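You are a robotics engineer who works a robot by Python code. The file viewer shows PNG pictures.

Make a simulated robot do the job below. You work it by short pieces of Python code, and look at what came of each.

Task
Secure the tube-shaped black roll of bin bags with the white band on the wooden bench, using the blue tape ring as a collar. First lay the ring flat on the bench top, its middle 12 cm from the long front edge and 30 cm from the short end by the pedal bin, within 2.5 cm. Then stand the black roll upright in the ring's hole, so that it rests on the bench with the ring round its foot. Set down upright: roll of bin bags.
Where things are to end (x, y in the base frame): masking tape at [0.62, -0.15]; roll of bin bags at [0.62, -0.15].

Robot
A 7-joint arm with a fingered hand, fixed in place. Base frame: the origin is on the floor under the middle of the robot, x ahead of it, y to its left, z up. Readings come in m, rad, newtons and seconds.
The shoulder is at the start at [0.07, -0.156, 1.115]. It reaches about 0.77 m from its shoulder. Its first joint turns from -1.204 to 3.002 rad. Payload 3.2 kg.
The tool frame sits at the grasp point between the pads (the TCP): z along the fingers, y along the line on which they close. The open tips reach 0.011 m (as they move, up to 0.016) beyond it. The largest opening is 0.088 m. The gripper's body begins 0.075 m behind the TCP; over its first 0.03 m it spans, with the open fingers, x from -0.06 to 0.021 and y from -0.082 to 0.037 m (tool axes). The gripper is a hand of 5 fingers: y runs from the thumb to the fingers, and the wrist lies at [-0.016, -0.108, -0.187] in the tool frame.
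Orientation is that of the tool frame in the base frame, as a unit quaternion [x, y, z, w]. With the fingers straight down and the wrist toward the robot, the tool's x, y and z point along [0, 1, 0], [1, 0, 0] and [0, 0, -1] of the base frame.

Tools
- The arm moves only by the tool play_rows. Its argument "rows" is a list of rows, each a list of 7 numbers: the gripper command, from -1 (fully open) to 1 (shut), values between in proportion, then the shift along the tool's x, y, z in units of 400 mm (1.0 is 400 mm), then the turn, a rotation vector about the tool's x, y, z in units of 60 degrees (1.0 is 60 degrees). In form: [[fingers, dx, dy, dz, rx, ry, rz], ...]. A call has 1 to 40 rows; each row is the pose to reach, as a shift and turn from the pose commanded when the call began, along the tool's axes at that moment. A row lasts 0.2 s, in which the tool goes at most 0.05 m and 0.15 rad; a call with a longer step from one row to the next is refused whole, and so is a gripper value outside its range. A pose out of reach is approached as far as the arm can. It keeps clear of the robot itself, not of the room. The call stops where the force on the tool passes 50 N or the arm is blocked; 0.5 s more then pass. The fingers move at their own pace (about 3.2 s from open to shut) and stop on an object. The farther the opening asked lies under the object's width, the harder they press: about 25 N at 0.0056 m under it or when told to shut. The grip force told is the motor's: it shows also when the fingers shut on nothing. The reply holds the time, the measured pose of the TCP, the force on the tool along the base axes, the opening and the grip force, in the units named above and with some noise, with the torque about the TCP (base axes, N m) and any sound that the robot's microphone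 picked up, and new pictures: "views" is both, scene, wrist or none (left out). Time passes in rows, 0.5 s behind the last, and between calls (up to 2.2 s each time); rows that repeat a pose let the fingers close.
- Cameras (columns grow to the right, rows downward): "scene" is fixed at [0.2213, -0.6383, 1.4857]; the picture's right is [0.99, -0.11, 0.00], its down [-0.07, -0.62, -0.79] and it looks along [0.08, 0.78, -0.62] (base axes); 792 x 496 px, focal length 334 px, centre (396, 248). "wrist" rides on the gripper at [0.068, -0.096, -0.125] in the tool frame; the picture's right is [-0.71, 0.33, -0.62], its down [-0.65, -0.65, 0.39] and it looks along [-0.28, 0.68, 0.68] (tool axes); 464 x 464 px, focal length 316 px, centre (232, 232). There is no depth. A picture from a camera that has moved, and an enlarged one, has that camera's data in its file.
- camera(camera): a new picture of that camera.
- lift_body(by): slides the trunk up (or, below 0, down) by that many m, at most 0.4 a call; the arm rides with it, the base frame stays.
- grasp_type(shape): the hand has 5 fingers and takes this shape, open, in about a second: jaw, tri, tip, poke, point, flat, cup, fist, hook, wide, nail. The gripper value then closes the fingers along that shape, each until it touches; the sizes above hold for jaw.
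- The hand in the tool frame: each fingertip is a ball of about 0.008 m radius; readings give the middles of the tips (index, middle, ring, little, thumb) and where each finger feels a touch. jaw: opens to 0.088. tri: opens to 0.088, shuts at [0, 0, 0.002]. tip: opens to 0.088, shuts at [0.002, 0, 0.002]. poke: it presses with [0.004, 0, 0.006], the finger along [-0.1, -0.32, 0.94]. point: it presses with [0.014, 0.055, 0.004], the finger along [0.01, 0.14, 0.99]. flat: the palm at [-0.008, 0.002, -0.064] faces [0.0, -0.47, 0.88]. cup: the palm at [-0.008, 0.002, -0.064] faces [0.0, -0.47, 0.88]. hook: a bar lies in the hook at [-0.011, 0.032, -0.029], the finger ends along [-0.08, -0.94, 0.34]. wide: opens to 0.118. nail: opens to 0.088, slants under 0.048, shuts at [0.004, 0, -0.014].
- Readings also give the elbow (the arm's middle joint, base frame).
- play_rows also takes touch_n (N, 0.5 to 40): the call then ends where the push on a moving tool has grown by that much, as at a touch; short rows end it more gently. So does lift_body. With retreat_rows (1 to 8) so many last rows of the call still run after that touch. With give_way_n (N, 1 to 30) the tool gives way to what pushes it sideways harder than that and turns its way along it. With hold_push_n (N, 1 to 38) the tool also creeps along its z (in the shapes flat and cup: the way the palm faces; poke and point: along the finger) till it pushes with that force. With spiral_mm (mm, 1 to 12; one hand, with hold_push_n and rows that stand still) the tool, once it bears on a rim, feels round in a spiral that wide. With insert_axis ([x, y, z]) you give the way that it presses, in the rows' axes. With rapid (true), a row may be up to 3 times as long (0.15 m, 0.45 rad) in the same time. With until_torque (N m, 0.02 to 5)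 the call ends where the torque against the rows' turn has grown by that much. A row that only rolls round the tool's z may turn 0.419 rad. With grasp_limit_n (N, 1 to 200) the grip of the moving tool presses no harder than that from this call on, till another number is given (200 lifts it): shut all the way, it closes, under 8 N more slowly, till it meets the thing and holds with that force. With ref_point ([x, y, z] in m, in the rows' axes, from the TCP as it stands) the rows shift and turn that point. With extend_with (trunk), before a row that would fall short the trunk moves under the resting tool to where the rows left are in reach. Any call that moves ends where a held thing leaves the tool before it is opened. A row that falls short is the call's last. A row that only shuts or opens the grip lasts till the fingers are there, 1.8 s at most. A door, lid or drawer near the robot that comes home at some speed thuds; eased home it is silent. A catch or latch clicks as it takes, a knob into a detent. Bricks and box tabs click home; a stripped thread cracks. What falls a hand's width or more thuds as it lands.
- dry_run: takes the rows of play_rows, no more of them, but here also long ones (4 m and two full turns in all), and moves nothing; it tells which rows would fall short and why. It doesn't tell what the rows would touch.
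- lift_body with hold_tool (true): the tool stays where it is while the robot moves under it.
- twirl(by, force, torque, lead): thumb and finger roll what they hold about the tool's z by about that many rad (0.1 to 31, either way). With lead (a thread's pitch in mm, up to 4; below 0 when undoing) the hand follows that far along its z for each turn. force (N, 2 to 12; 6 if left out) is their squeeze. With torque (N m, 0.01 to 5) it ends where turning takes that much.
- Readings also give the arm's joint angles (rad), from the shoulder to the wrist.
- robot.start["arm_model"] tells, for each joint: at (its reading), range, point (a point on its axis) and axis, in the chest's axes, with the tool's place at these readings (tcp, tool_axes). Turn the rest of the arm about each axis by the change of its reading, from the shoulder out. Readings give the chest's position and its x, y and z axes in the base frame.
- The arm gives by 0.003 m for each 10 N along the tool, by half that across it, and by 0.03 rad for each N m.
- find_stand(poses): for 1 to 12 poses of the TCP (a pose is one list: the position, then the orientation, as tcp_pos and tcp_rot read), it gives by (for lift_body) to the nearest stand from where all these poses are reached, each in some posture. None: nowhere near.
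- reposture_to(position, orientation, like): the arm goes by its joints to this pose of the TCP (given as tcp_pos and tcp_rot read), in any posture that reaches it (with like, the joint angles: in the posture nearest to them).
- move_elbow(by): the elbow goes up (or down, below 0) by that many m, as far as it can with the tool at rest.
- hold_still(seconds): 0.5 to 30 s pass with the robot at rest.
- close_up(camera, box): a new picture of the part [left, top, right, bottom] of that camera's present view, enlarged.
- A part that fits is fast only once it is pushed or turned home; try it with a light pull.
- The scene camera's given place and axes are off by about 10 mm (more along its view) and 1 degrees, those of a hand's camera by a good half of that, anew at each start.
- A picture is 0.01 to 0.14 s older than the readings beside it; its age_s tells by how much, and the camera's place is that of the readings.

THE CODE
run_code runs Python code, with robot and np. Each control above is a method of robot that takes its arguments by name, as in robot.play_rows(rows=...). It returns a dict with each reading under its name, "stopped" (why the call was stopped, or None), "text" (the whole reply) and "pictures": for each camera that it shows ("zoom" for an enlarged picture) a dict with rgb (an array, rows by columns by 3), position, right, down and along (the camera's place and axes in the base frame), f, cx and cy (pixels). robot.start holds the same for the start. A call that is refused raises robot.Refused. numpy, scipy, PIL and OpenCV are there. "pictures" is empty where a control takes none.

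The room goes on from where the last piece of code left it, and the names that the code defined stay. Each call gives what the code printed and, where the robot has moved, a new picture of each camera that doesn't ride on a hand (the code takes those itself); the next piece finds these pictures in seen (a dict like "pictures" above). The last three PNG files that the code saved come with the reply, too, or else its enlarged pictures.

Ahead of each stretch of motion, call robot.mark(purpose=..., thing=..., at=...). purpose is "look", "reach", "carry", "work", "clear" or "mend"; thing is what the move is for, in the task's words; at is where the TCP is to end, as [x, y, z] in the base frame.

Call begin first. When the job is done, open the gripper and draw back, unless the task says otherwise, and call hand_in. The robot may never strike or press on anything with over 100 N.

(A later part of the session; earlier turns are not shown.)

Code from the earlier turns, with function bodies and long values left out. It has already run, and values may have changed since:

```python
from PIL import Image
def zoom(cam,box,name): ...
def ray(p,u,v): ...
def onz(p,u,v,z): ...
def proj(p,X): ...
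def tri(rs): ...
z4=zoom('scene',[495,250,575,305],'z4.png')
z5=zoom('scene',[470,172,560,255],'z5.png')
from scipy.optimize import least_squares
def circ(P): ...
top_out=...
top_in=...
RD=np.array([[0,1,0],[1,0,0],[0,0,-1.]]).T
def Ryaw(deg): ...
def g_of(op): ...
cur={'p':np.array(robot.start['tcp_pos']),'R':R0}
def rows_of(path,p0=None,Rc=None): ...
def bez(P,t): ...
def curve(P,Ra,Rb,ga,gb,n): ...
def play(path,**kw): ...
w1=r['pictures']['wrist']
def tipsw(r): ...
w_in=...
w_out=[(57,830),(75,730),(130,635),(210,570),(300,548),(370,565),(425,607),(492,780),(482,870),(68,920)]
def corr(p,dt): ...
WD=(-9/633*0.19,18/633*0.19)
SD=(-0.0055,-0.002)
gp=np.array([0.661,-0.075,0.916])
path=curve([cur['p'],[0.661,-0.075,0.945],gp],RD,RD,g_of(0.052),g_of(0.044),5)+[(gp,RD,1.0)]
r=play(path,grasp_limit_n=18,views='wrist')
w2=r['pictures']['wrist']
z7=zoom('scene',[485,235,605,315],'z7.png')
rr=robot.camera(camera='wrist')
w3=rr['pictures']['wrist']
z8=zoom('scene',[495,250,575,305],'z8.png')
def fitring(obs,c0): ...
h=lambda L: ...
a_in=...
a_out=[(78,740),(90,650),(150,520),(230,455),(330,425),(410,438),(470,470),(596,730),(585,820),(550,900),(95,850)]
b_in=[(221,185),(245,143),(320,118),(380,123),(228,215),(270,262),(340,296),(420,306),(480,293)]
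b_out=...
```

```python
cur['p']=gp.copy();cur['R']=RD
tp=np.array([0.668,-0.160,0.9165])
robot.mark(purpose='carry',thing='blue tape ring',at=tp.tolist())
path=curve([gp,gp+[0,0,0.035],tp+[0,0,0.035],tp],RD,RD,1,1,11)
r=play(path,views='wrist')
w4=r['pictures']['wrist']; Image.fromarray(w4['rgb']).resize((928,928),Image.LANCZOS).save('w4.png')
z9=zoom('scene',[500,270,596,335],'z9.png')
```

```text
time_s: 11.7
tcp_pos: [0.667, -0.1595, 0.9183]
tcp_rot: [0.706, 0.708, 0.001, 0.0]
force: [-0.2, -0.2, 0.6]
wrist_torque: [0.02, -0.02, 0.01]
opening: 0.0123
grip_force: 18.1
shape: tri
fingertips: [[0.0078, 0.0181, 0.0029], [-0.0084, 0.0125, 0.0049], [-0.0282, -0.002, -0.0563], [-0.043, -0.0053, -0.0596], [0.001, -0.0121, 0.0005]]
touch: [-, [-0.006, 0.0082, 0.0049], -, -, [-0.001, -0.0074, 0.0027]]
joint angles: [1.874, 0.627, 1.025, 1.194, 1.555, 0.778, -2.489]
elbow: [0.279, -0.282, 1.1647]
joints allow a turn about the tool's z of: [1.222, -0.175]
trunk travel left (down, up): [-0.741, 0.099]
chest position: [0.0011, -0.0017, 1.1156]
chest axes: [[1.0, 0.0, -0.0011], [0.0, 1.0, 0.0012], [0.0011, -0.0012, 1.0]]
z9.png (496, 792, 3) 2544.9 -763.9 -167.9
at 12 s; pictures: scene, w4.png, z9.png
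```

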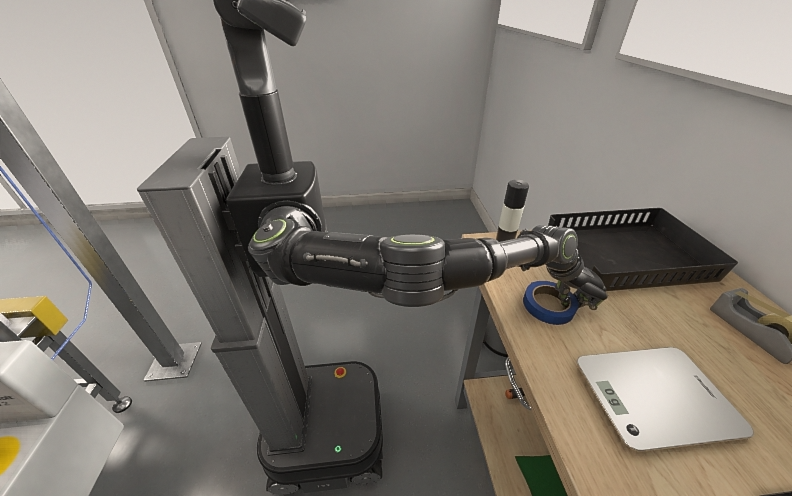

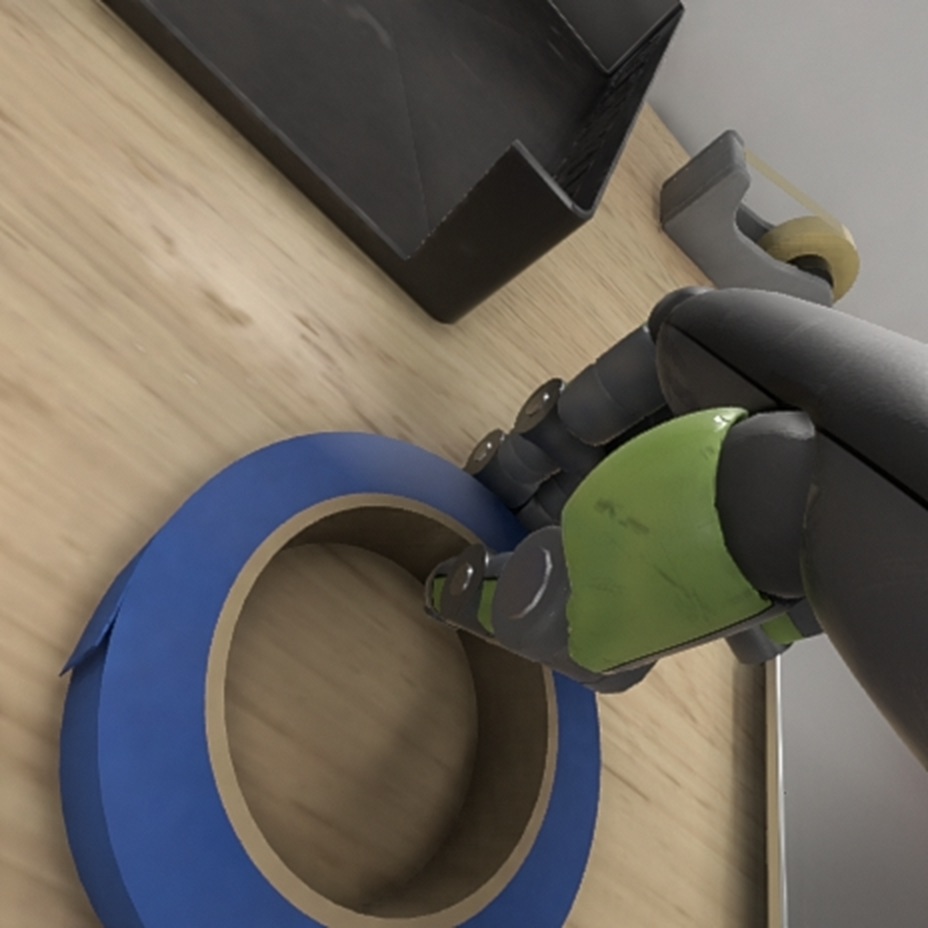

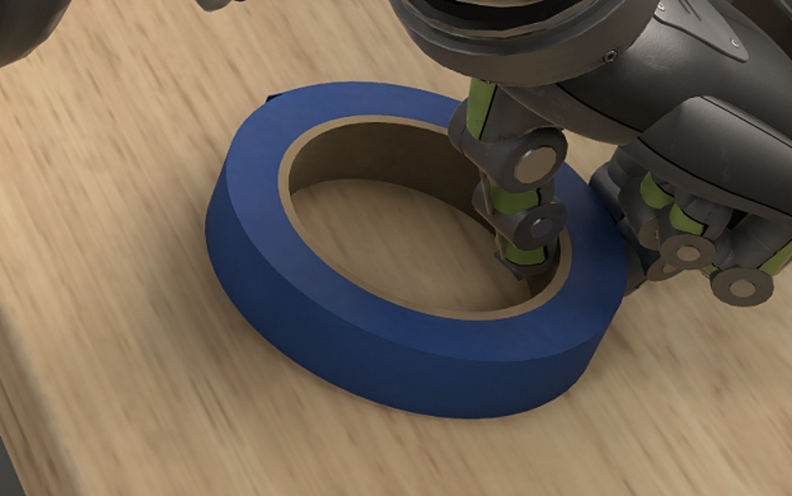

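```python
a_in=[(224,710),(233,630),(262,568),(312,522),(375,506),(425,516),(470,543),(546,730),(530,805),(492,870),(440,909),(390,919),(315,897),(262,843),(233,775)]
a_out=[(99,740),(110,645),(165,525),(240,460),(335,432),(410,444),(470,475),(601,740),(590,825),(556,900),(116,850)]
b_in=[(289,185),(312,143),(380,122),(440,131),(296,220),(338,270),(400,301),(470,312),(530,298),(556,270)]
b_out=[(226,170),(247,118),(360,81),(440,94),(600,200),(627,265),(610,315),(560,350),(490,361),(410,348),(335,314),(270,262),(236,212)]
print('now',fitring([(corr(w4,WD),h(a_in),0.0381),(corr(w4,WD),h(a_out),0.0563),(corr(z9,SD),b_in,0.0381),(corr(z9,SD),b_out,0.0563)],[0.62,-0.15,0.927]))
print('now w',fitring([(corr(w4,WD),h(a_in),0.0381),(corr(w4,WD),h(a_out),0.0563)],[0.62,-0.15,0.927]))
print('now s',fitring([(corr(z9,SD),b_in,0.0381),(corr(z9,SD),b_out,0.0563)],[0.62,-0.15,0.927]))
for zb in (0.90,0.903):
    c=circ([onz(corr(z5,SD),*q,zb) for q in [(280,418),(290,437),(312,451),(345,456),(372,451),(387,438)]]);print(c, tri([ray(corr(z5,SD),419,68),(np.r_[c[0],0.9],np.array([0,0,1.]))]))
for yaw in (0,-20):
  full=[([0.667,-0.16,1.0],RD,0),([0.64,-0.08,1.14],RD,0),([0.609,0.092,1.13],Ryaw(0),0),([0.609,0.092,1.06],Ryaw(0),0),([0.609,0.092,1.11],Ryaw(0),0),([0.62,-0.15,1.11],Ryaw(yaw),0),([0.62,-0.15,1.06],Ryaw(yaw),0),([0.62,-0.15,1.15],Ryaw(yaw),0),([0.5,-0.1,1.2],Ryaw(yaw),0)]
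  print(yaw,robot.dry_run(rows=rows_of(full))['text'])
```

```text
now (array([ 0.6216, -0.1512,  0.9292,  0.0151, -0.0042]), np.float64(0.00105))
now w (array([ 0.6202, -0.1511,  0.929 , -0.011 , -0.0047]), np.float64(0.00061))
now s (array([ 6.264e-01, -1.471e-01,  9.241e-01,  5.000e-04, -1.400e-02]), np.float64(0.00059))
(array([0.6101, 0.0951]), np.float64(0.0252), np.float64(0.0004)) (array([0.60940082, 0.09547496, 1.09079234]), [0.0007933720567432277, 0.0007933720567432415])
(array([0.6081, 0.0914]), np.float64(0.0251), np.float64(0.0004)) (array([0.60740694, 0.09177167, 1.09279902]), [0.000786429744666242, 0.0007864297446664952])
0 every row is in reach
fingertips at the last pose, as now bent (base frame): [[0.517, -0.092, 1.197], [0.511, -0.108, 1.195], [0.496, -0.128, 1.256], [0.494, -0.142, 1.26], [0.487, -0.099, 1.199]]
-20 every row is in reach
fingertips at the last pose, as now bent (base frame): [[0.519, -0.098, 1.197], [0.508, -0.111, 1.195], [0.487, -0.125, 1.256], [0.48, -0.137, 1.26], [0.488, -0.095, 1.199]]
at 12 s; pictures: scene
```

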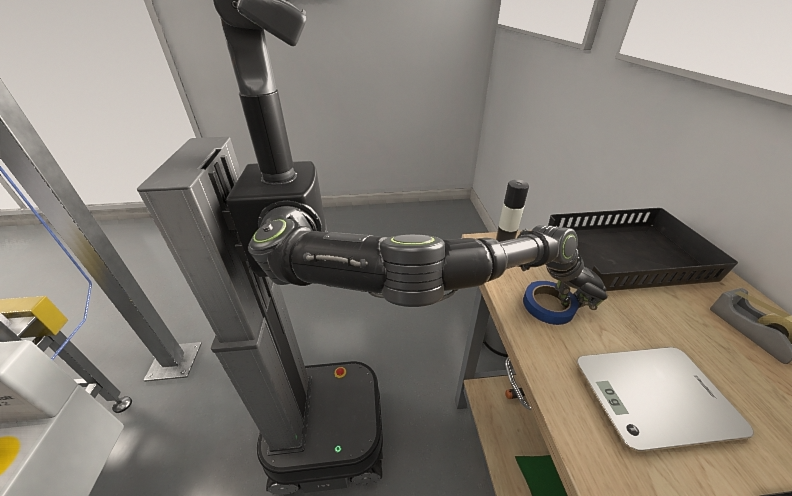

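```python
pre2=np.array([0.608,0.094,1.125])
g44=g_of(0.044)
p0=cur['p'].copy()
c=curve([p0,[0.668,-0.16,1.10],[0.645,-0.12,1.17],[0.608,0.06,1.18],pre2],RD,RD,g44,g44,17)
c=[(p,R,g44+(-1-g44)*float(np.clip((p[2]-0.95)/0.15,0,1))) for p,R,g in c]
print(np.array([np.r_[q[0],q[2]] for q in c]).round(3))
assert all(p[2]>1.12 for p,_,_ in c if p[1]>-0.01)
robot.mark(purpose='clear',thing='blue tape ring',at=p0.tolist())
r=play([(p0,RD,g44)])
if r['opening']>0.036:
    cur['p']=p0;cur['R']=RD
    robot.mark(purpose='reach',thing='black roll of bin bags',at=[0.608,0.094,1.066])
    r=play(c,views='wrist')
    w5=r['pictures']['wrist']; Image.fromarray(w5['rgb']).resize((928,928),Image.LANCZOS).save('w5.png')
    z10=zoom('scene',[450,130,590,255],'z10.png')
    print(tipsw(r),proj(z10,tipsw(r)),proj(w5,tipsw(r))*2)
    z11=zoom('scene',[500,270,596,335],'z11.png')
```

```text
[[ 0.668 -0.16   0.921  0.   ]
 [ 0.668 -0.16   0.933  0.   ]
 [ 0.668 -0.159  0.952 -0.015]
 [ 0.667 -0.158  0.977 -0.182]
 [ 0.665 -0.154  1.007 -0.379]
 [ 0.663 -0.147  1.04  -0.597]
 [ 0.658 -0.135  1.073 -0.821]
 [ 0.652 -0.114  1.104 -1.   ]
 [ 0.644 -0.087  1.129 -1.   ]
 [ 0.635 -0.054  1.145 -1.   ]
 [ 0.627 -0.019  1.154 -1.   ]
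 [ 0.621  0.013  1.156 -1.   ]
 [ 0.615  0.042  1.153 -1.   ]
 [ 0.611  0.066  1.146 -1.   ]
 [ 0.609  0.083  1.137 -1.   ]
 [ 0.608  0.092  1.129 -1.   ]
 [ 0.608  0.094  1.125 -1.   ]]
time_s: 13.4
tcp_pos: [0.6678, -0.1593, 0.9178]
tcp_rot: [0.707, 0.707, 0.0, -0.001]
force: [0.2, -0.1, -0.7]
mean force: [-0.14, 0.03, 0.22]
wrist_torque: [0.01, 0.0, -0.02]
opening: 0.0468
grip_force: 0.0
shape: tri
fingertips: [[0.0087, 0.0295, 0.0028], [-0.0085, 0.0303, 0.0032], [-0.0276, -0.004, -0.0465], [-0.0415, -0.0065, -0.0531], [0.0001, -0.0298, 0.0027]]
joint angles: [1.873, 0.627, 1.026, 1.192, 1.557, 0.778, -2.489]
elbow: [0.279, -0.282, 1.1647]
joints allow a turn about the tool's z of: [1.222, -0.175]
trunk travel left (down, up): [-0.741, 0.099]
chest position: [0.0012, -0.0018, 1.1156]
chest axes: [[1.0, 0.0, -0.0012], [0.0, 1.0, 0.0012], [0.0012, -0.0012, 1.0]]
time_s: 17.2
tcp_pos: [0.6069, 0.0937, 1.1268]
tcp_rot: [0.707, 0.707, 0.0, 0.0]
force: [-0.5, -0.2, 0.2]
wrist_torque: [0.01, -0.01, -0.03]
opening: 0.0867
grip_force: 0.0
shape: tri
fingertips: [[0.0087, 0.048, -0.0002], [-0.0092, 0.0509, 0.0034], [-0.0276, -0.004, -0.0465], [-0.0415, -0.0065, -0.0531], [0.0, -0.0531, 0.0022]]
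joint angles: [2.164, -0.028, 1.244, 0.833, 1.756, 1.297, -2.299]
elbow: [0.2823, -0.124, 1.2484]
joints allow a turn about the tool's z of: [0.349, -0.524]
trunk travel left (down, up): [-0.741, 0.099]
chest position: [0.0011, -0.0009, 1.1156]
chest axes: [[1.0, 0.0, -0.0011], [0.0, 1.0, 0.0004], [0.0011, -0.0004, 1.0]]
z10.png (496, 792, 3) 1323.4 -96.0 468.2
[[0.6549 0.1024 1.127 ]
 [0.6578 0.0845 1.1234]
 [0.6029 0.0661 1.1733]
 [0.6004 0.0522 1.1799]
 [0.5538 0.0937 1.1246]] [[462.16736063 148.36166223]
 [477.61745315 165.79128991]
 [424.60675668 104.89280805]
 [433.21282931 103.79562858]
 [311.27831731 165.30389393]] [[500.28388804 443.25780874]
 [532.96347556 477.75742893]
 [678.24746309 609.56845515]
 [740.36000712 648.21755755]
 [382.2151869  771.9528464 ]]
z11.png (496, 792, 3) 2544.9 -763.9 -167.9
at 17 s; pictures: scene, w5.png, z10.png, z11.png
```

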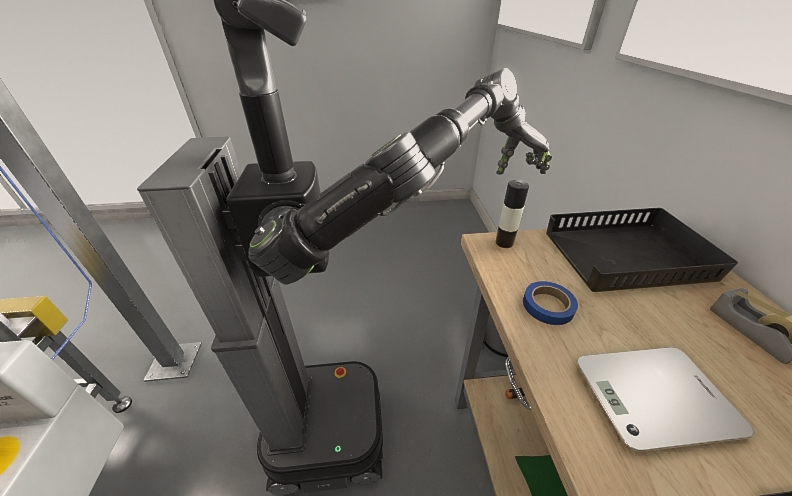

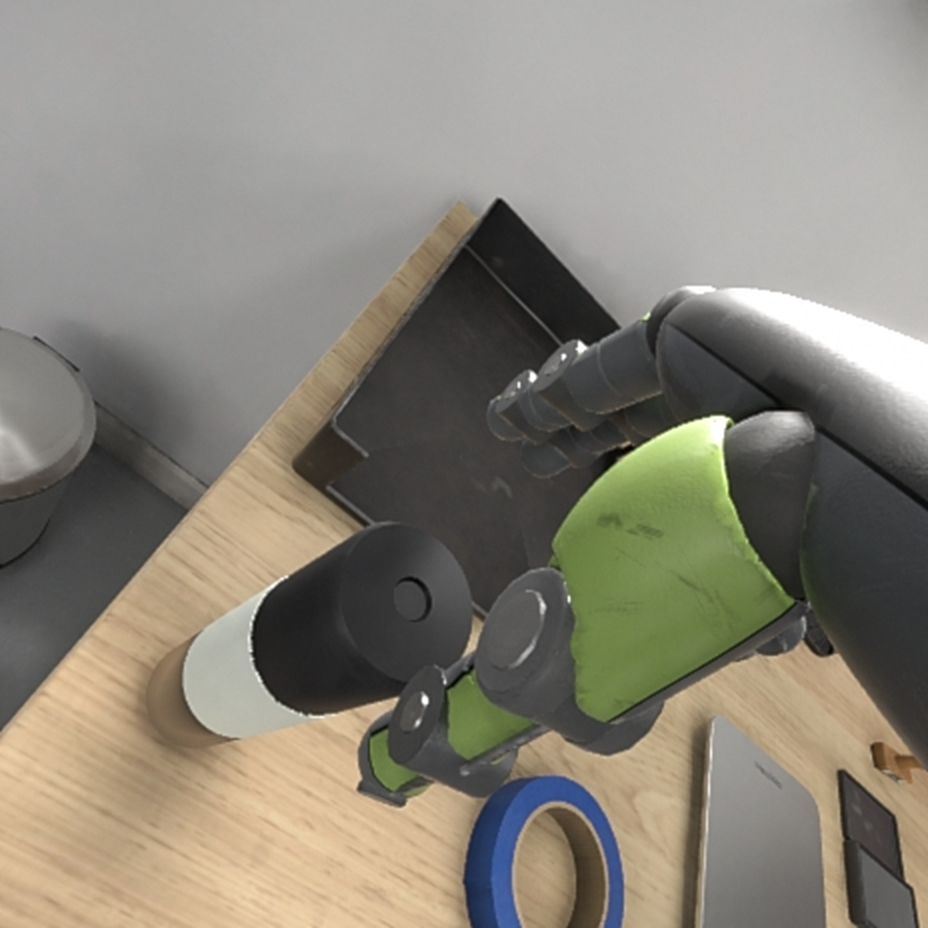

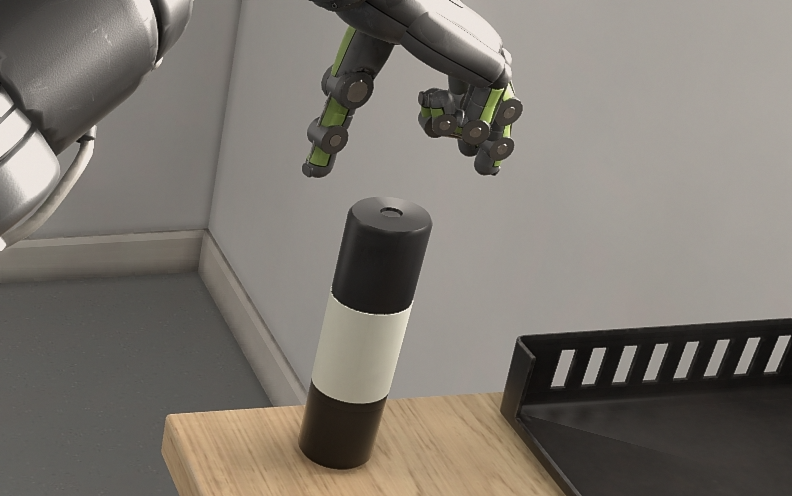

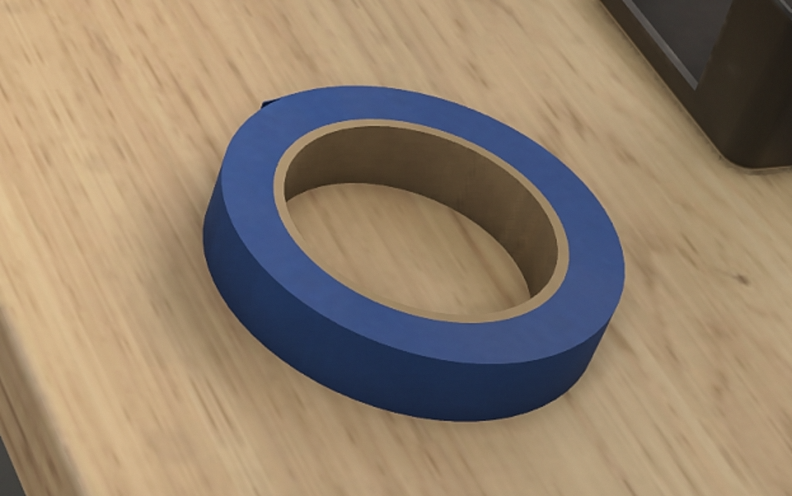

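```python
print('raw',tri([ray(z10,391,212),ray(w5,412/2,599/2)]))
print('corr',tri([ray(corr(z10,(-0.005,0.0)),391,212),ray(corr(w5,WD),412/2,599/2)]))
# same check with the fingertips
print('middle',tri([ray(corr(z10,(-0.005,0.0)),486,163),ray(corr(w5,WD),543/2,458/2)]),tipsw(r)[1])
print('thumb',tri([ray(corr(z10,(-0.005,0.0)),318,164),ray(corr(w5,WD),392/2,752/2)]),tipsw(r)[4])
c_in=[(285,190),(308,146),(375,126),(440,135),(510,174),(548,215),(558,252),(535,295),(470,314),(400,305),(335,272),(294,225)]
c_out=[(222,175),(243,122),(355,86),(440,97),(530,137),(590,190),(625,270),(607,320),(556,354),(486,364),(406,351),(332,317),(267,265),(232,215)]
for z in (0.924,0.927): print(circ([onz(corr(z11,SD),*q,z) for q in c_in]),circ([onz(corr(z11,SD),*q,z) for q in c_out]))
```

```text
raw (array([0.61232123, 0.09058595, 1.09115754]), [0.00045410028175423597, 0.000454100281754566])
corr (array([0.60632986, 0.09039441, 1.0911884 ]), [0.0002649117579353119, 0.00026491175793510584])
middle (array([0.65793011, 0.08520402, 1.12490499]), [2.720533576559075e-06, 2.7205335768729215e-06]) [0.6578 0.0845 1.1234]
thumb (array([0.55264132, 0.09403001, 1.12522978]), [0.0003036685387544437, 0.0003036685387543743]) [0.5538 0.0937 1.1246]
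(array([ 0.625 , -0.1483]), np.float64(0.0386), np.float64(0.0005)) (array([ 0.6255, -0.1479]), np.float64(0.0565), np.float64(0.0004))
(array([ 0.6228, -0.1509]), np.float64(0.0384), np.float64(0.0005)) (array([ 0.6233, -0.1505]), np.float64(0.0562), np.float64(0.0004))
at 17 s; pictures: none, as the robot has not moved
```

```python
gp2=np.array([0.607,0.0915,1.067])
robot.mark(purpose='reach',thing='black roll of bin bags',at=gp2.tolist())
path=curve([cur['p'],[0.607,0.0915,1.105],gp2],RD,RD,-1,g_of(0.070),5)+[(gp2,RD,1.0)]
r=play(path,grasp_limit_n=15,views='wrist')
w6=r['pictures']['wrist']; Image.fromarray(w6['rgb']).resize((928,928),Image.LANCZOS).save('w6.png')
z12=zoom('scene',[450,130,590,255],'z12.png')
print(tipsw(r))
```

```text
time_s: 20.3
tcp_pos: [0.6058, 0.0927, 1.0681]
tcp_rot: [0.707, 0.707, -0.002, -0.001]
force: [0.1, 0.1, 0.3]
wrist_torque: [-0.02, 0.07, -0.03]
opening: 0.0457
grip_force: 14.9
shape: tri
fingertips: [[0.0102, 0.0289, 0.0027], [-0.0099, 0.0297, 0.0029], [-0.0282, -0.0034, -0.05], [-0.0408, -0.0069, -0.0566], [-0.0003, -0.0317, 0.0016]]
touch: [[0.0078, 0.0222, -0.0219], [-0.0082, 0.0254, 0.0029], -, -, [-0.0006, -0.0263, 0.002]]
joint angles: [2.122, 0.054, 1.187, 1.045, 1.689, 1.187, -2.155]
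elbow: [0.288, -0.1407, 1.236]
joints allow a turn about the tool's z of: [0.524, -0.524]
trunk travel left (down, up): [-0.741, 0.099]
chest position: [0.0018, -0.0011, 1.1164]
chest axes: [[1.0, 0.0, -0.0011], [0.0, 1.0, 0.0004], [0.0011, -0.0004, 1.0]]
z12.png (496, 792, 3) 1323.4 -96.0 468.2
[[0.63468825 0.10289608 1.06526297]
 [0.63548746 0.08279582 1.06508801]
 [0.60261228 0.06457076 1.11815381]
 [0.59914035 0.05198012 1.12478642]
 [0.5740935  0.09239783 1.06663495]]
at 20 s; pictures: scene, w6.png, z12.png
```

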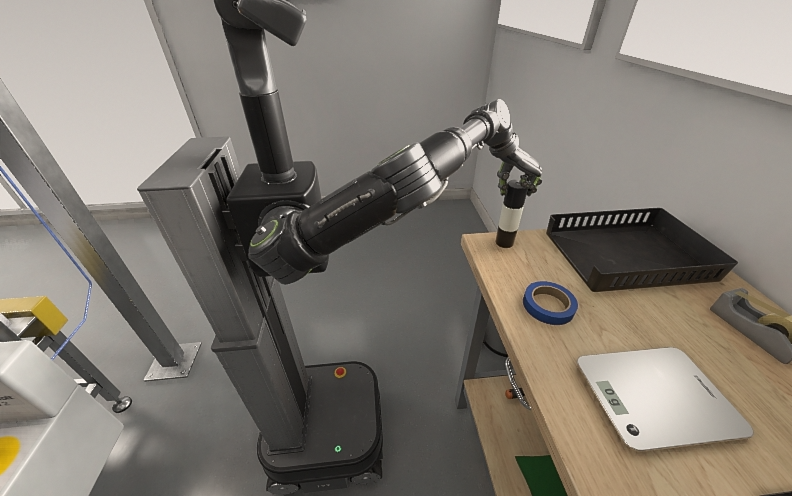

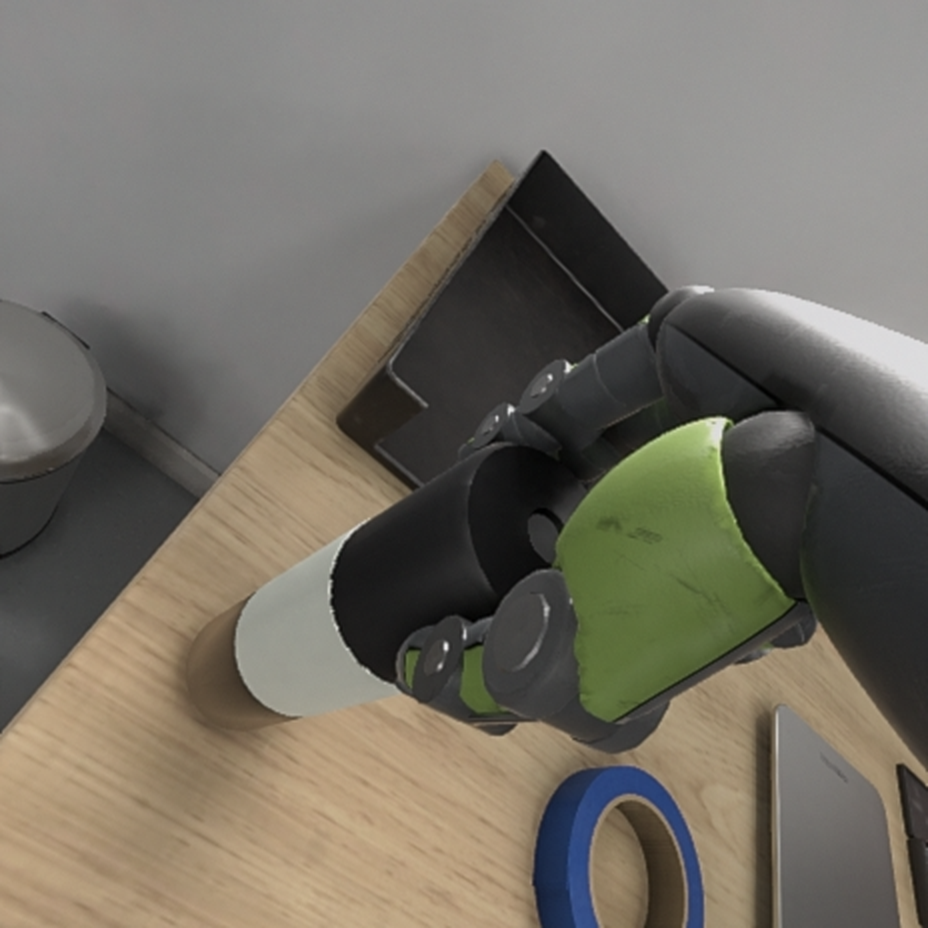

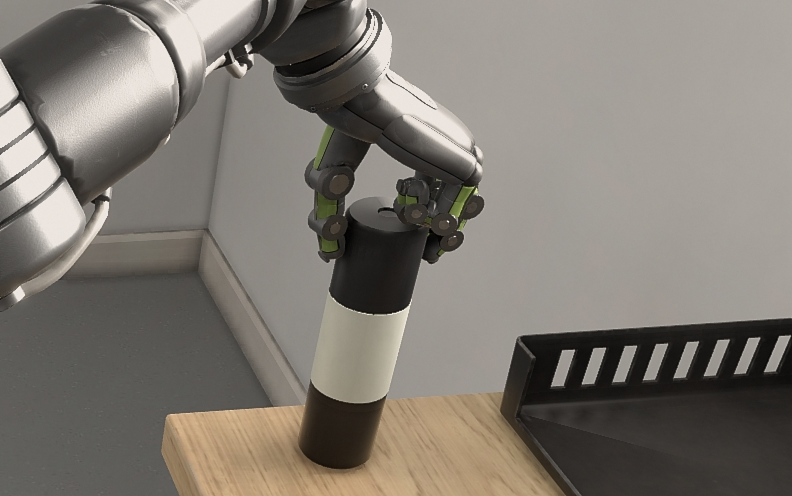

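```python
cur['p']=gp2.copy();cur['R']=RD
RP=Ryaw(-20)
ab=np.array([0.623,-0.150,1.108])
robot.mark(purpose='carry',thing='black roll of bin bags',at=[0.623,-0.150,1.067])
path=curve([gp2,gp2+[0,0,0.075],ab+[0,0.03,0.04],ab],RD,RP,1,1,16)
r=play(path,views='wrist')
w7=r['pictures']['wrist']; Image.fromarray(w7['rgb']).resize((928,928),Image.LANCZOS).save('w7.png')
z13=zoom('scene',[480,195,640,335],'z13.png')
wz7=zoom('wrist',[50,250,210,410],'wz7.png')
```

```text
time_s: 24.3
tcp_pos: [0.6217, -0.1479, 1.1074]
tcp_rot: [0.818, 0.575, -0.002, 0.0]
force: [-0.9, -0.1, -2.3]
wrist_torque: [0.01, -0.01, 0.01]
opening: 0.0441
grip_force: 15.0
shape: tri
fingertips: [[0.0102, 0.0289, 0.0027], [-0.0099, 0.0297, 0.0029], [-0.0282, -0.0027, -0.0543], [-0.042, -0.0057, -0.0597], [-0.0003, -0.0329, 0.002]]
touch: [[0.0079, 0.0231, -0.0172], [-0.0088, 0.0243, 0.0027], -, -, [0.0005, -0.027, 0.0023]]
joint angles: [2.295, 0.559, 1.031, 1.264, 1.646, 1.272, -2.175]
elbow: [0.2446, -0.2647, 1.2489]
joints allow a turn about the tool's z of: [0.873, -0.524]
trunk travel left (down, up): [-0.741, 0.099]
chest position: [0.0013, -0.0011, 1.1143]
chest axes: [[1.0, 0.0, -0.0014], [0.0, 1.0, 0.0012], [0.0014, -0.0012, 1.0]]
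z13.png (496, 792, 3) 1181.6 -185.0 187.8
wz7.png (464, 464, 3) 917.5 527.8 -52.2
at 24 s; pictures: scene, w7.png, z13.png, wz7.png
```

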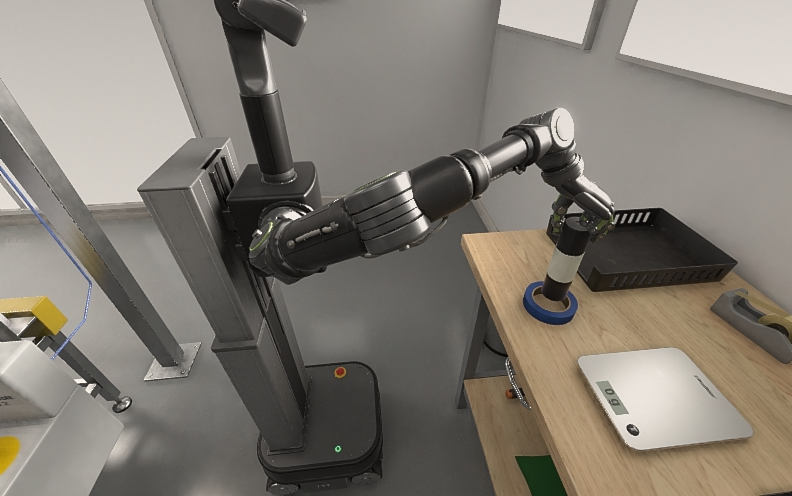

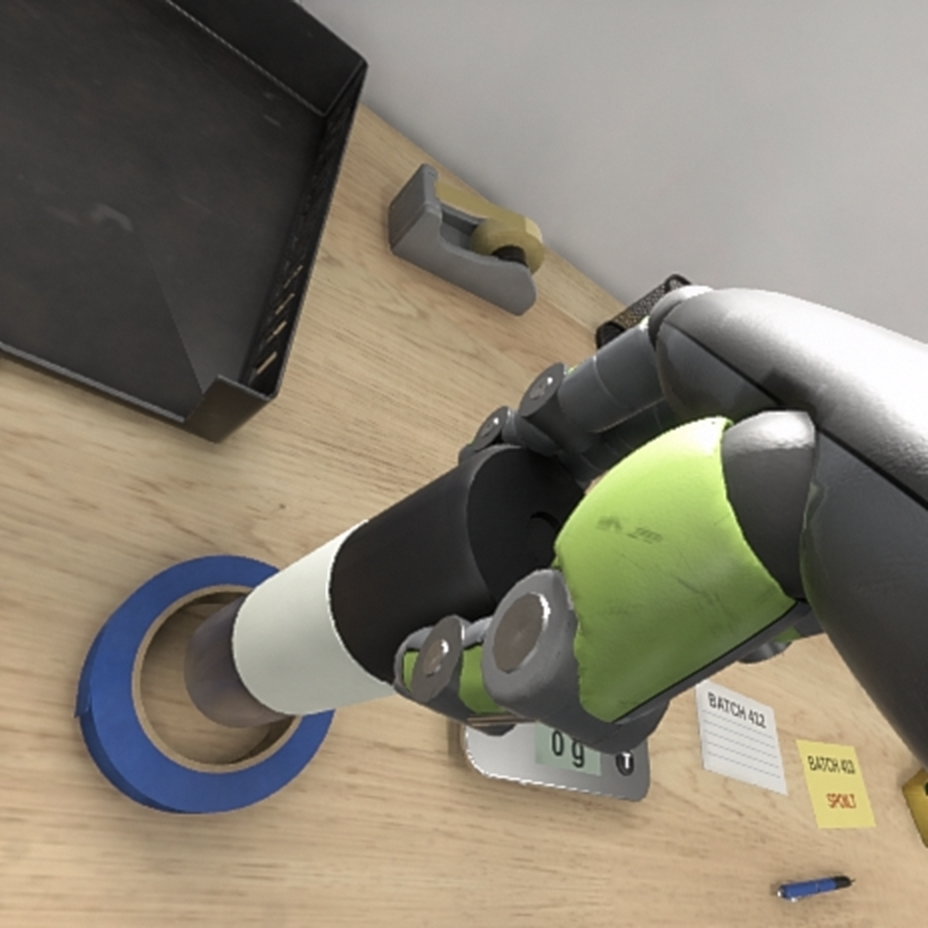

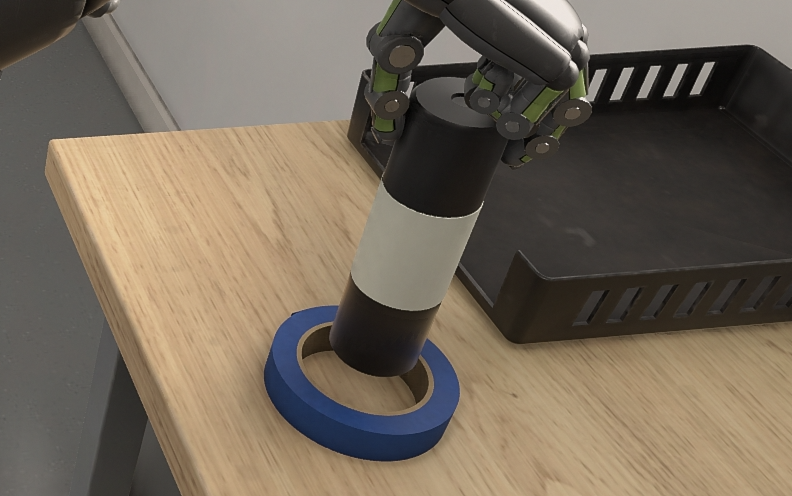

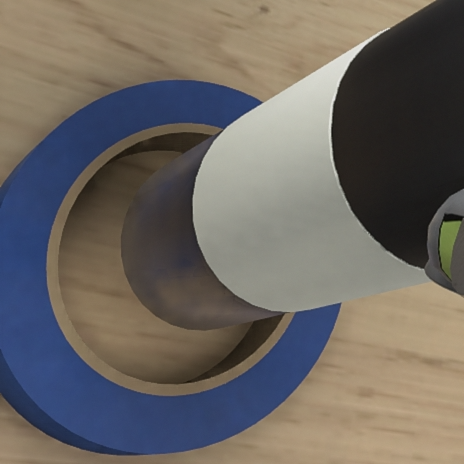

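```python
zf=0.902+0.0395
print('scene foot',circ([onz(corr(z13,SD),*q,zf) for q in [(330,338),(337,356),(356,371),(385,377),(406,372),(417,361)]]),'hole',circ([onz(corr(z11,SD),*q,0.926) for q in c_in]))
print('wrist foot',circ([onz(wz7,*q,zf) for q in [(135,196),(122,230),(126,272),(150,308),(185,328),(215,329)]]),'hole',circ([onz(wz7,*q,0.926) for q in [(58,265),(70,205),(110,158),(180,133),(68,320),(105,365),(170,384),(235,366),(275,330)]]))
```

```text
scene foot (array([ 0.6248, -0.1484]), np.float64(0.0258), np.float64(0.0007)) hole (array([ 0.6235, -0.15  ]), np.float64(0.0385), np.float64(0.0005))
wrist foot (array([ 0.6264, -0.1525]), np.float64(0.0271), np.float64(0.0001)) hole (array([ 0.624 , -0.1514]), np.float64(0.039), np.float64(0.0003))
at 24 s; pictures: none, as the robot has not moved
```

```python
cur['p']=ab.copy();cur['R']=RP
path=[([0.6215,-0.150,z],RP,1) for z in (1.103,1.098,1.093,1.088,1.083,1.078,1.074,1.071,1.069,1.0675,1.066,1.0645)]
r=play(path,touch_n=3,views='wrist')
w8=r['pictures']['wrist']; Image.fromarray(w8['rgb']).resize((928,928),Image.LANCZOS).save('w8.png')
z14=zoom('scene',[480,195,640,335],'z14.png')
```

```text
time_s: 27.3
tcp_pos: [0.6185, -0.1496, 1.0693]
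tcp_rot: [0.818, 0.575, -0.002, 0.0]
force: [-0.2, -0.3, -1.5]
wrist_torque: [-0.03, 0.02, 0.0]
opening: 0.0441
grip_force: 14.9
shape: tri
fingertips: [[0.0102, 0.0289, 0.0027], [-0.0099, 0.0297, 0.0029], [-0.0282, -0.0027, -0.0543], [-0.042, -0.0057, -0.0597], [-0.0003, -0.0329, 0.002]]
touch: [[0.0082, 0.0233, -0.0152], [-0.0081, 0.0243, 0.0028], -, -, [0.0003, -0.0267, 0.0012]]
joint angles: [2.265, 0.597, 0.993, 1.361, 1.595, 1.206, -2.098]
elbow: [0.2503, -0.2736, 1.244]
joints allow a turn about the tool's z of: [1.047, -0.698]
trunk travel left (down, up): [-0.741, 0.099]
chest position: [0.0012, -0.0011, 1.1143]
chest axes: [[1.0, 0.0, -0.0012], [0.0, 1.0, 0.0012], [0.0012, -0.0012, 1.0]]
stopped in row 12: the force on the tool changed by as much as was asked; the commanded pose now lies on the row's line, as far along as the tool got
z14.png (496, 792, 3) 1181.6 -185.0 187.8
at 27 s; pictures: scene, w8.png, z14.png
```

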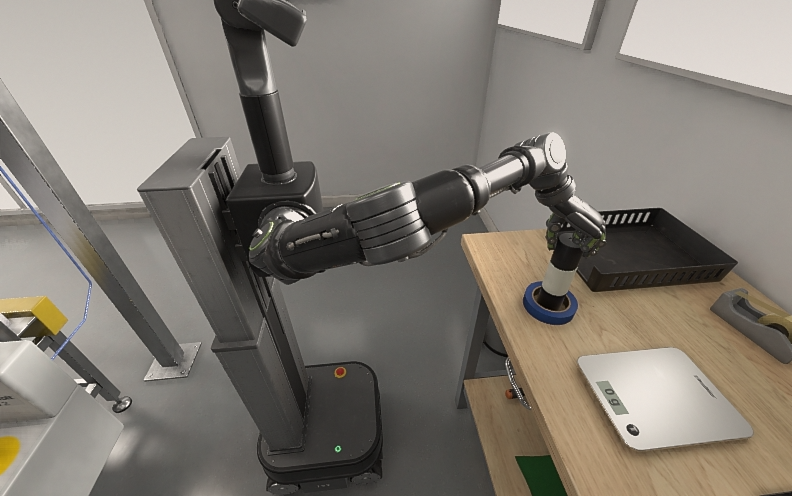

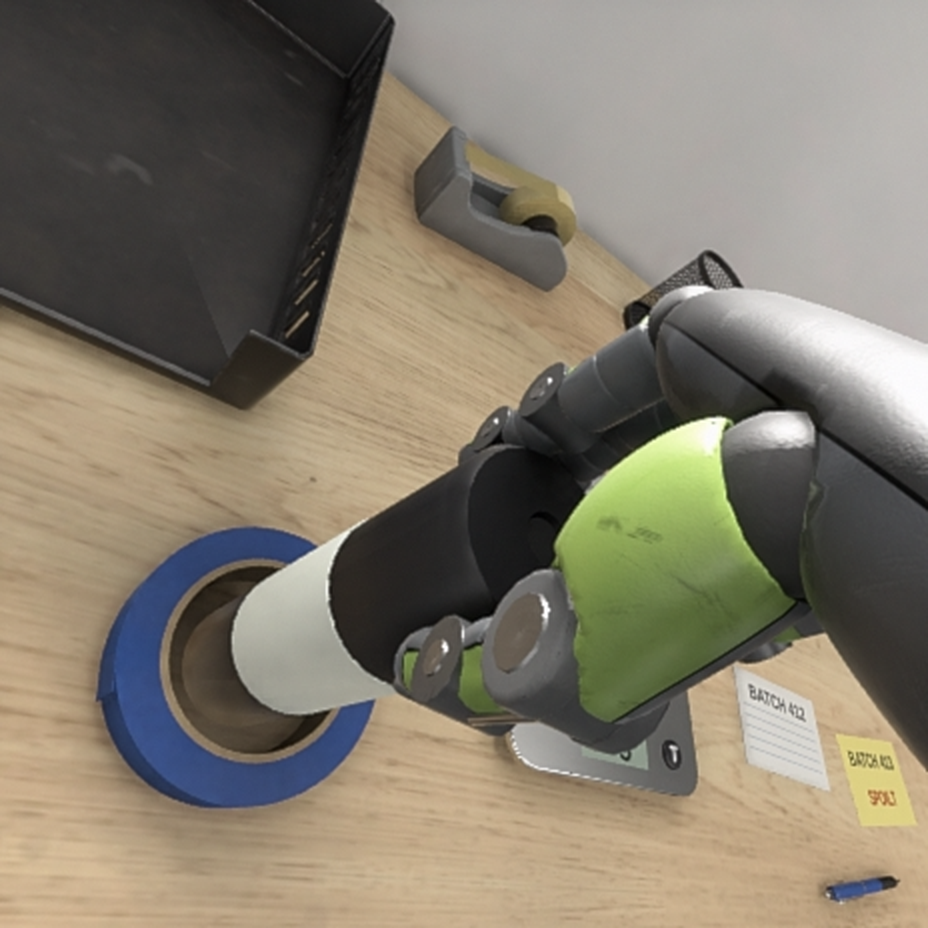

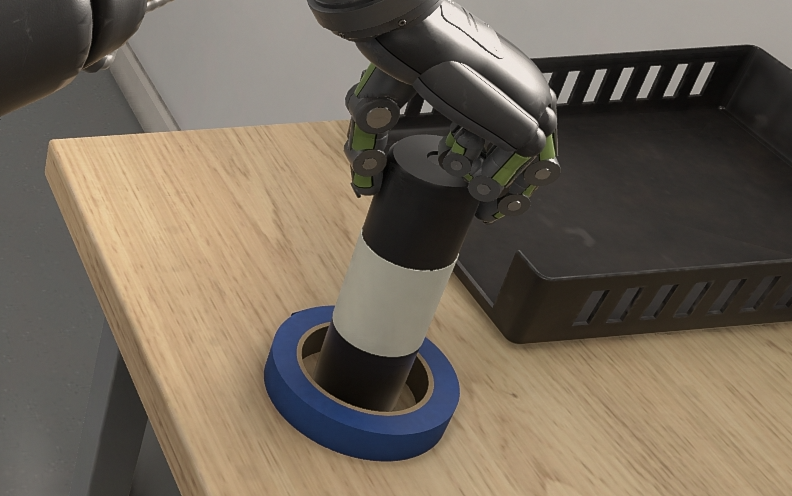

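```python
p0=cur['p'].copy();Rc=cur['R'].copy()
endp=np.array([0.52,-0.13,1.19])
robot.mark(purpose='clear',thing='black roll of bin bags',at=endp.tolist())
p1=p0-[0,0,0.001]
r=play([(p1,Rc,g_of(0.078))])
if r['opening']>0.068:
    c=curve([p1,p1+[0,0,0.09],p1+[0,0,0.12],endp],Rc,Rc,g_of(0.078),-1,10)
    assert all(np.linalg.norm(p[:2]-p1[:2])<0.003 for p,_,_ in c if p[2]<1.115)
    r=play(c,views='wrist')
    w9=r['pictures']['wrist']; Image.fromarray(w9['rgb']).resize((928,928),Image.LANCZOS).save('w9.png')
z15=zoom('scene',[480,215,640,335],'z15.png')
```

```text
time_s: 28.6
tcp_pos: [0.6202, -0.1497, 1.0664]
tcp_rot: [0.818, 0.575, -0.001, 0.001]
force: [-0.1, 0.2, -0.3]
wrist_torque: [0.03, 0.02, 0.0]
opening: 0.0813
grip_force: 0.0
shape: tri
fingertips: [[0.0099, 0.0474, -0.0016], [-0.009, 0.0467, 0.0042], [-0.0286, -0.0049, -0.0505], [-0.0422, -0.0065, -0.0552], [0.0003, -0.0475, 0.0023]]
joint angles: [2.262, 0.599, 0.991, 1.363, 1.592, 1.201, -2.094]
elbow: [0.2503, -0.2736, 1.244]
joints allow a turn about the tool's z of: [1.047, -0.698]
trunk travel left (down, up): [-0.741, 0.099]
chest position: [0.0009, -0.0011, 1.1143]
chest axes: [[1.0, 0.0, -0.001], [0.0, 1.0, 0.0012], [0.001, -0.0012, 1.0]]
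time_s: 31.1
tcp_pos: [0.5225, -0.1309, 1.1867]
tcp_rot: [0.818, 0.575, 0.001, 0.001]
force: [0.3, 0.1, 0.0]
wrist_torque: [-0.02, 0.01, 0.01]
opening: 0.0878
grip_force: 0.1
shape: tri
fingertips: [[0.01, 0.0498, -0.0006], [-0.0089, 0.0514, 0.0041], [-0.0277, -0.0047, -0.0477], [-0.0422, -0.0064, -0.0528], [0.0003, -0.0525, 0.0018]]
joint angles: [2.569, 0.689, 1.103, 1.553, 1.721, 1.511, -2.08]
elbow: [0.1932, -0.2927, 1.2844]
joints allow a turn about the tool's z of: [1.222, -0.698]
trunk travel left (down, up): [-0.741, 0.099]
chest position: [0.0023, -0.0013, 1.1142]
chest axes: [[1.0, 0.0, -0.0007], [0.0, 1.0, 0.0011], [0.0007, -0.0011, 1.0]]
z15.png (496, 792, 3) 1378.5 -281.9 136.4
at 31 s; pictures: scene, w9.png, z15.png
```

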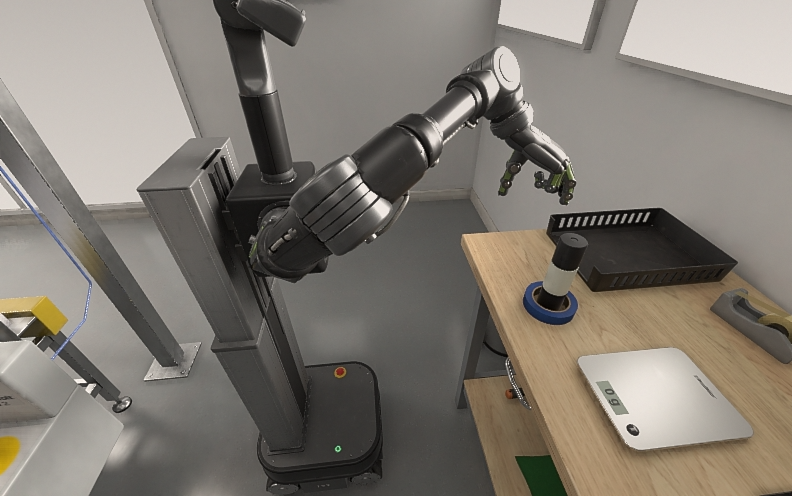

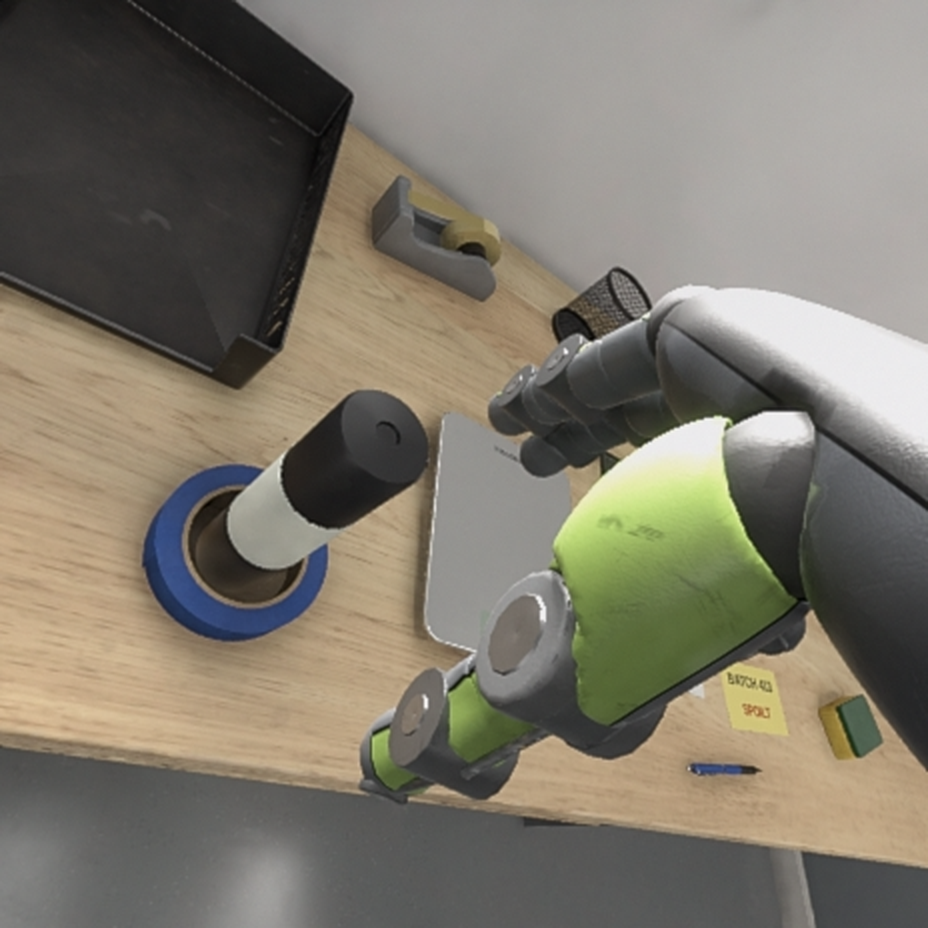

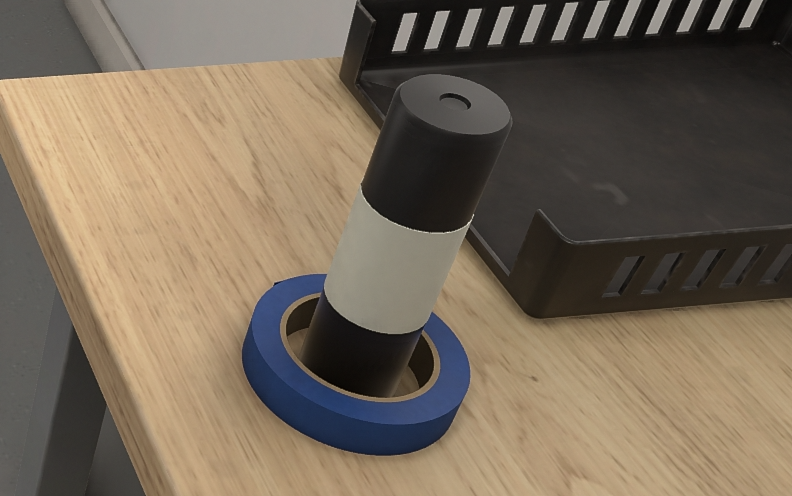

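```python
print('roll top',tri([ray(corr(z15,SD),455,102),ray(corr(w9,WD),388/2,433/2)]))
cs=corr(z15,SD)
c=circ([onz(cs,*q,0.926) for q in [(251,325),(264,293),(305,275),(260,355),(300,398),(390,424),(440,415),(469,375),(455,338)]]);print('ring',c)
def dl(a,b,p):
    a,b=a[:2],b[:2];d=(b-a)/np.linalg.norm(b-a);e=p-a;return abs(d[0]*e[1]-d[1]*e[0])
print('front',dl(onz(cs,0,95,0.902),onz(cs,172,494,0.902),c[0]),'end',dl(onz(cs,2,80,0.902),onz(cs,338,58,0.902),c[0]))
```

```text
roll top (array([ 0.62200443, -0.14811435,  1.09155824]), [0.00073122607551633, 0.0007312260755162292])
ring (array([ 0.6222, -0.1503]), np.float64(0.0564), np.float64(0.0007))
front 0.12547773957622538 end 0.29718260118568224
at 31 s; pictures: none, as the robot has not moved
```

Request:
hand_in()

```text
Handed in.
```

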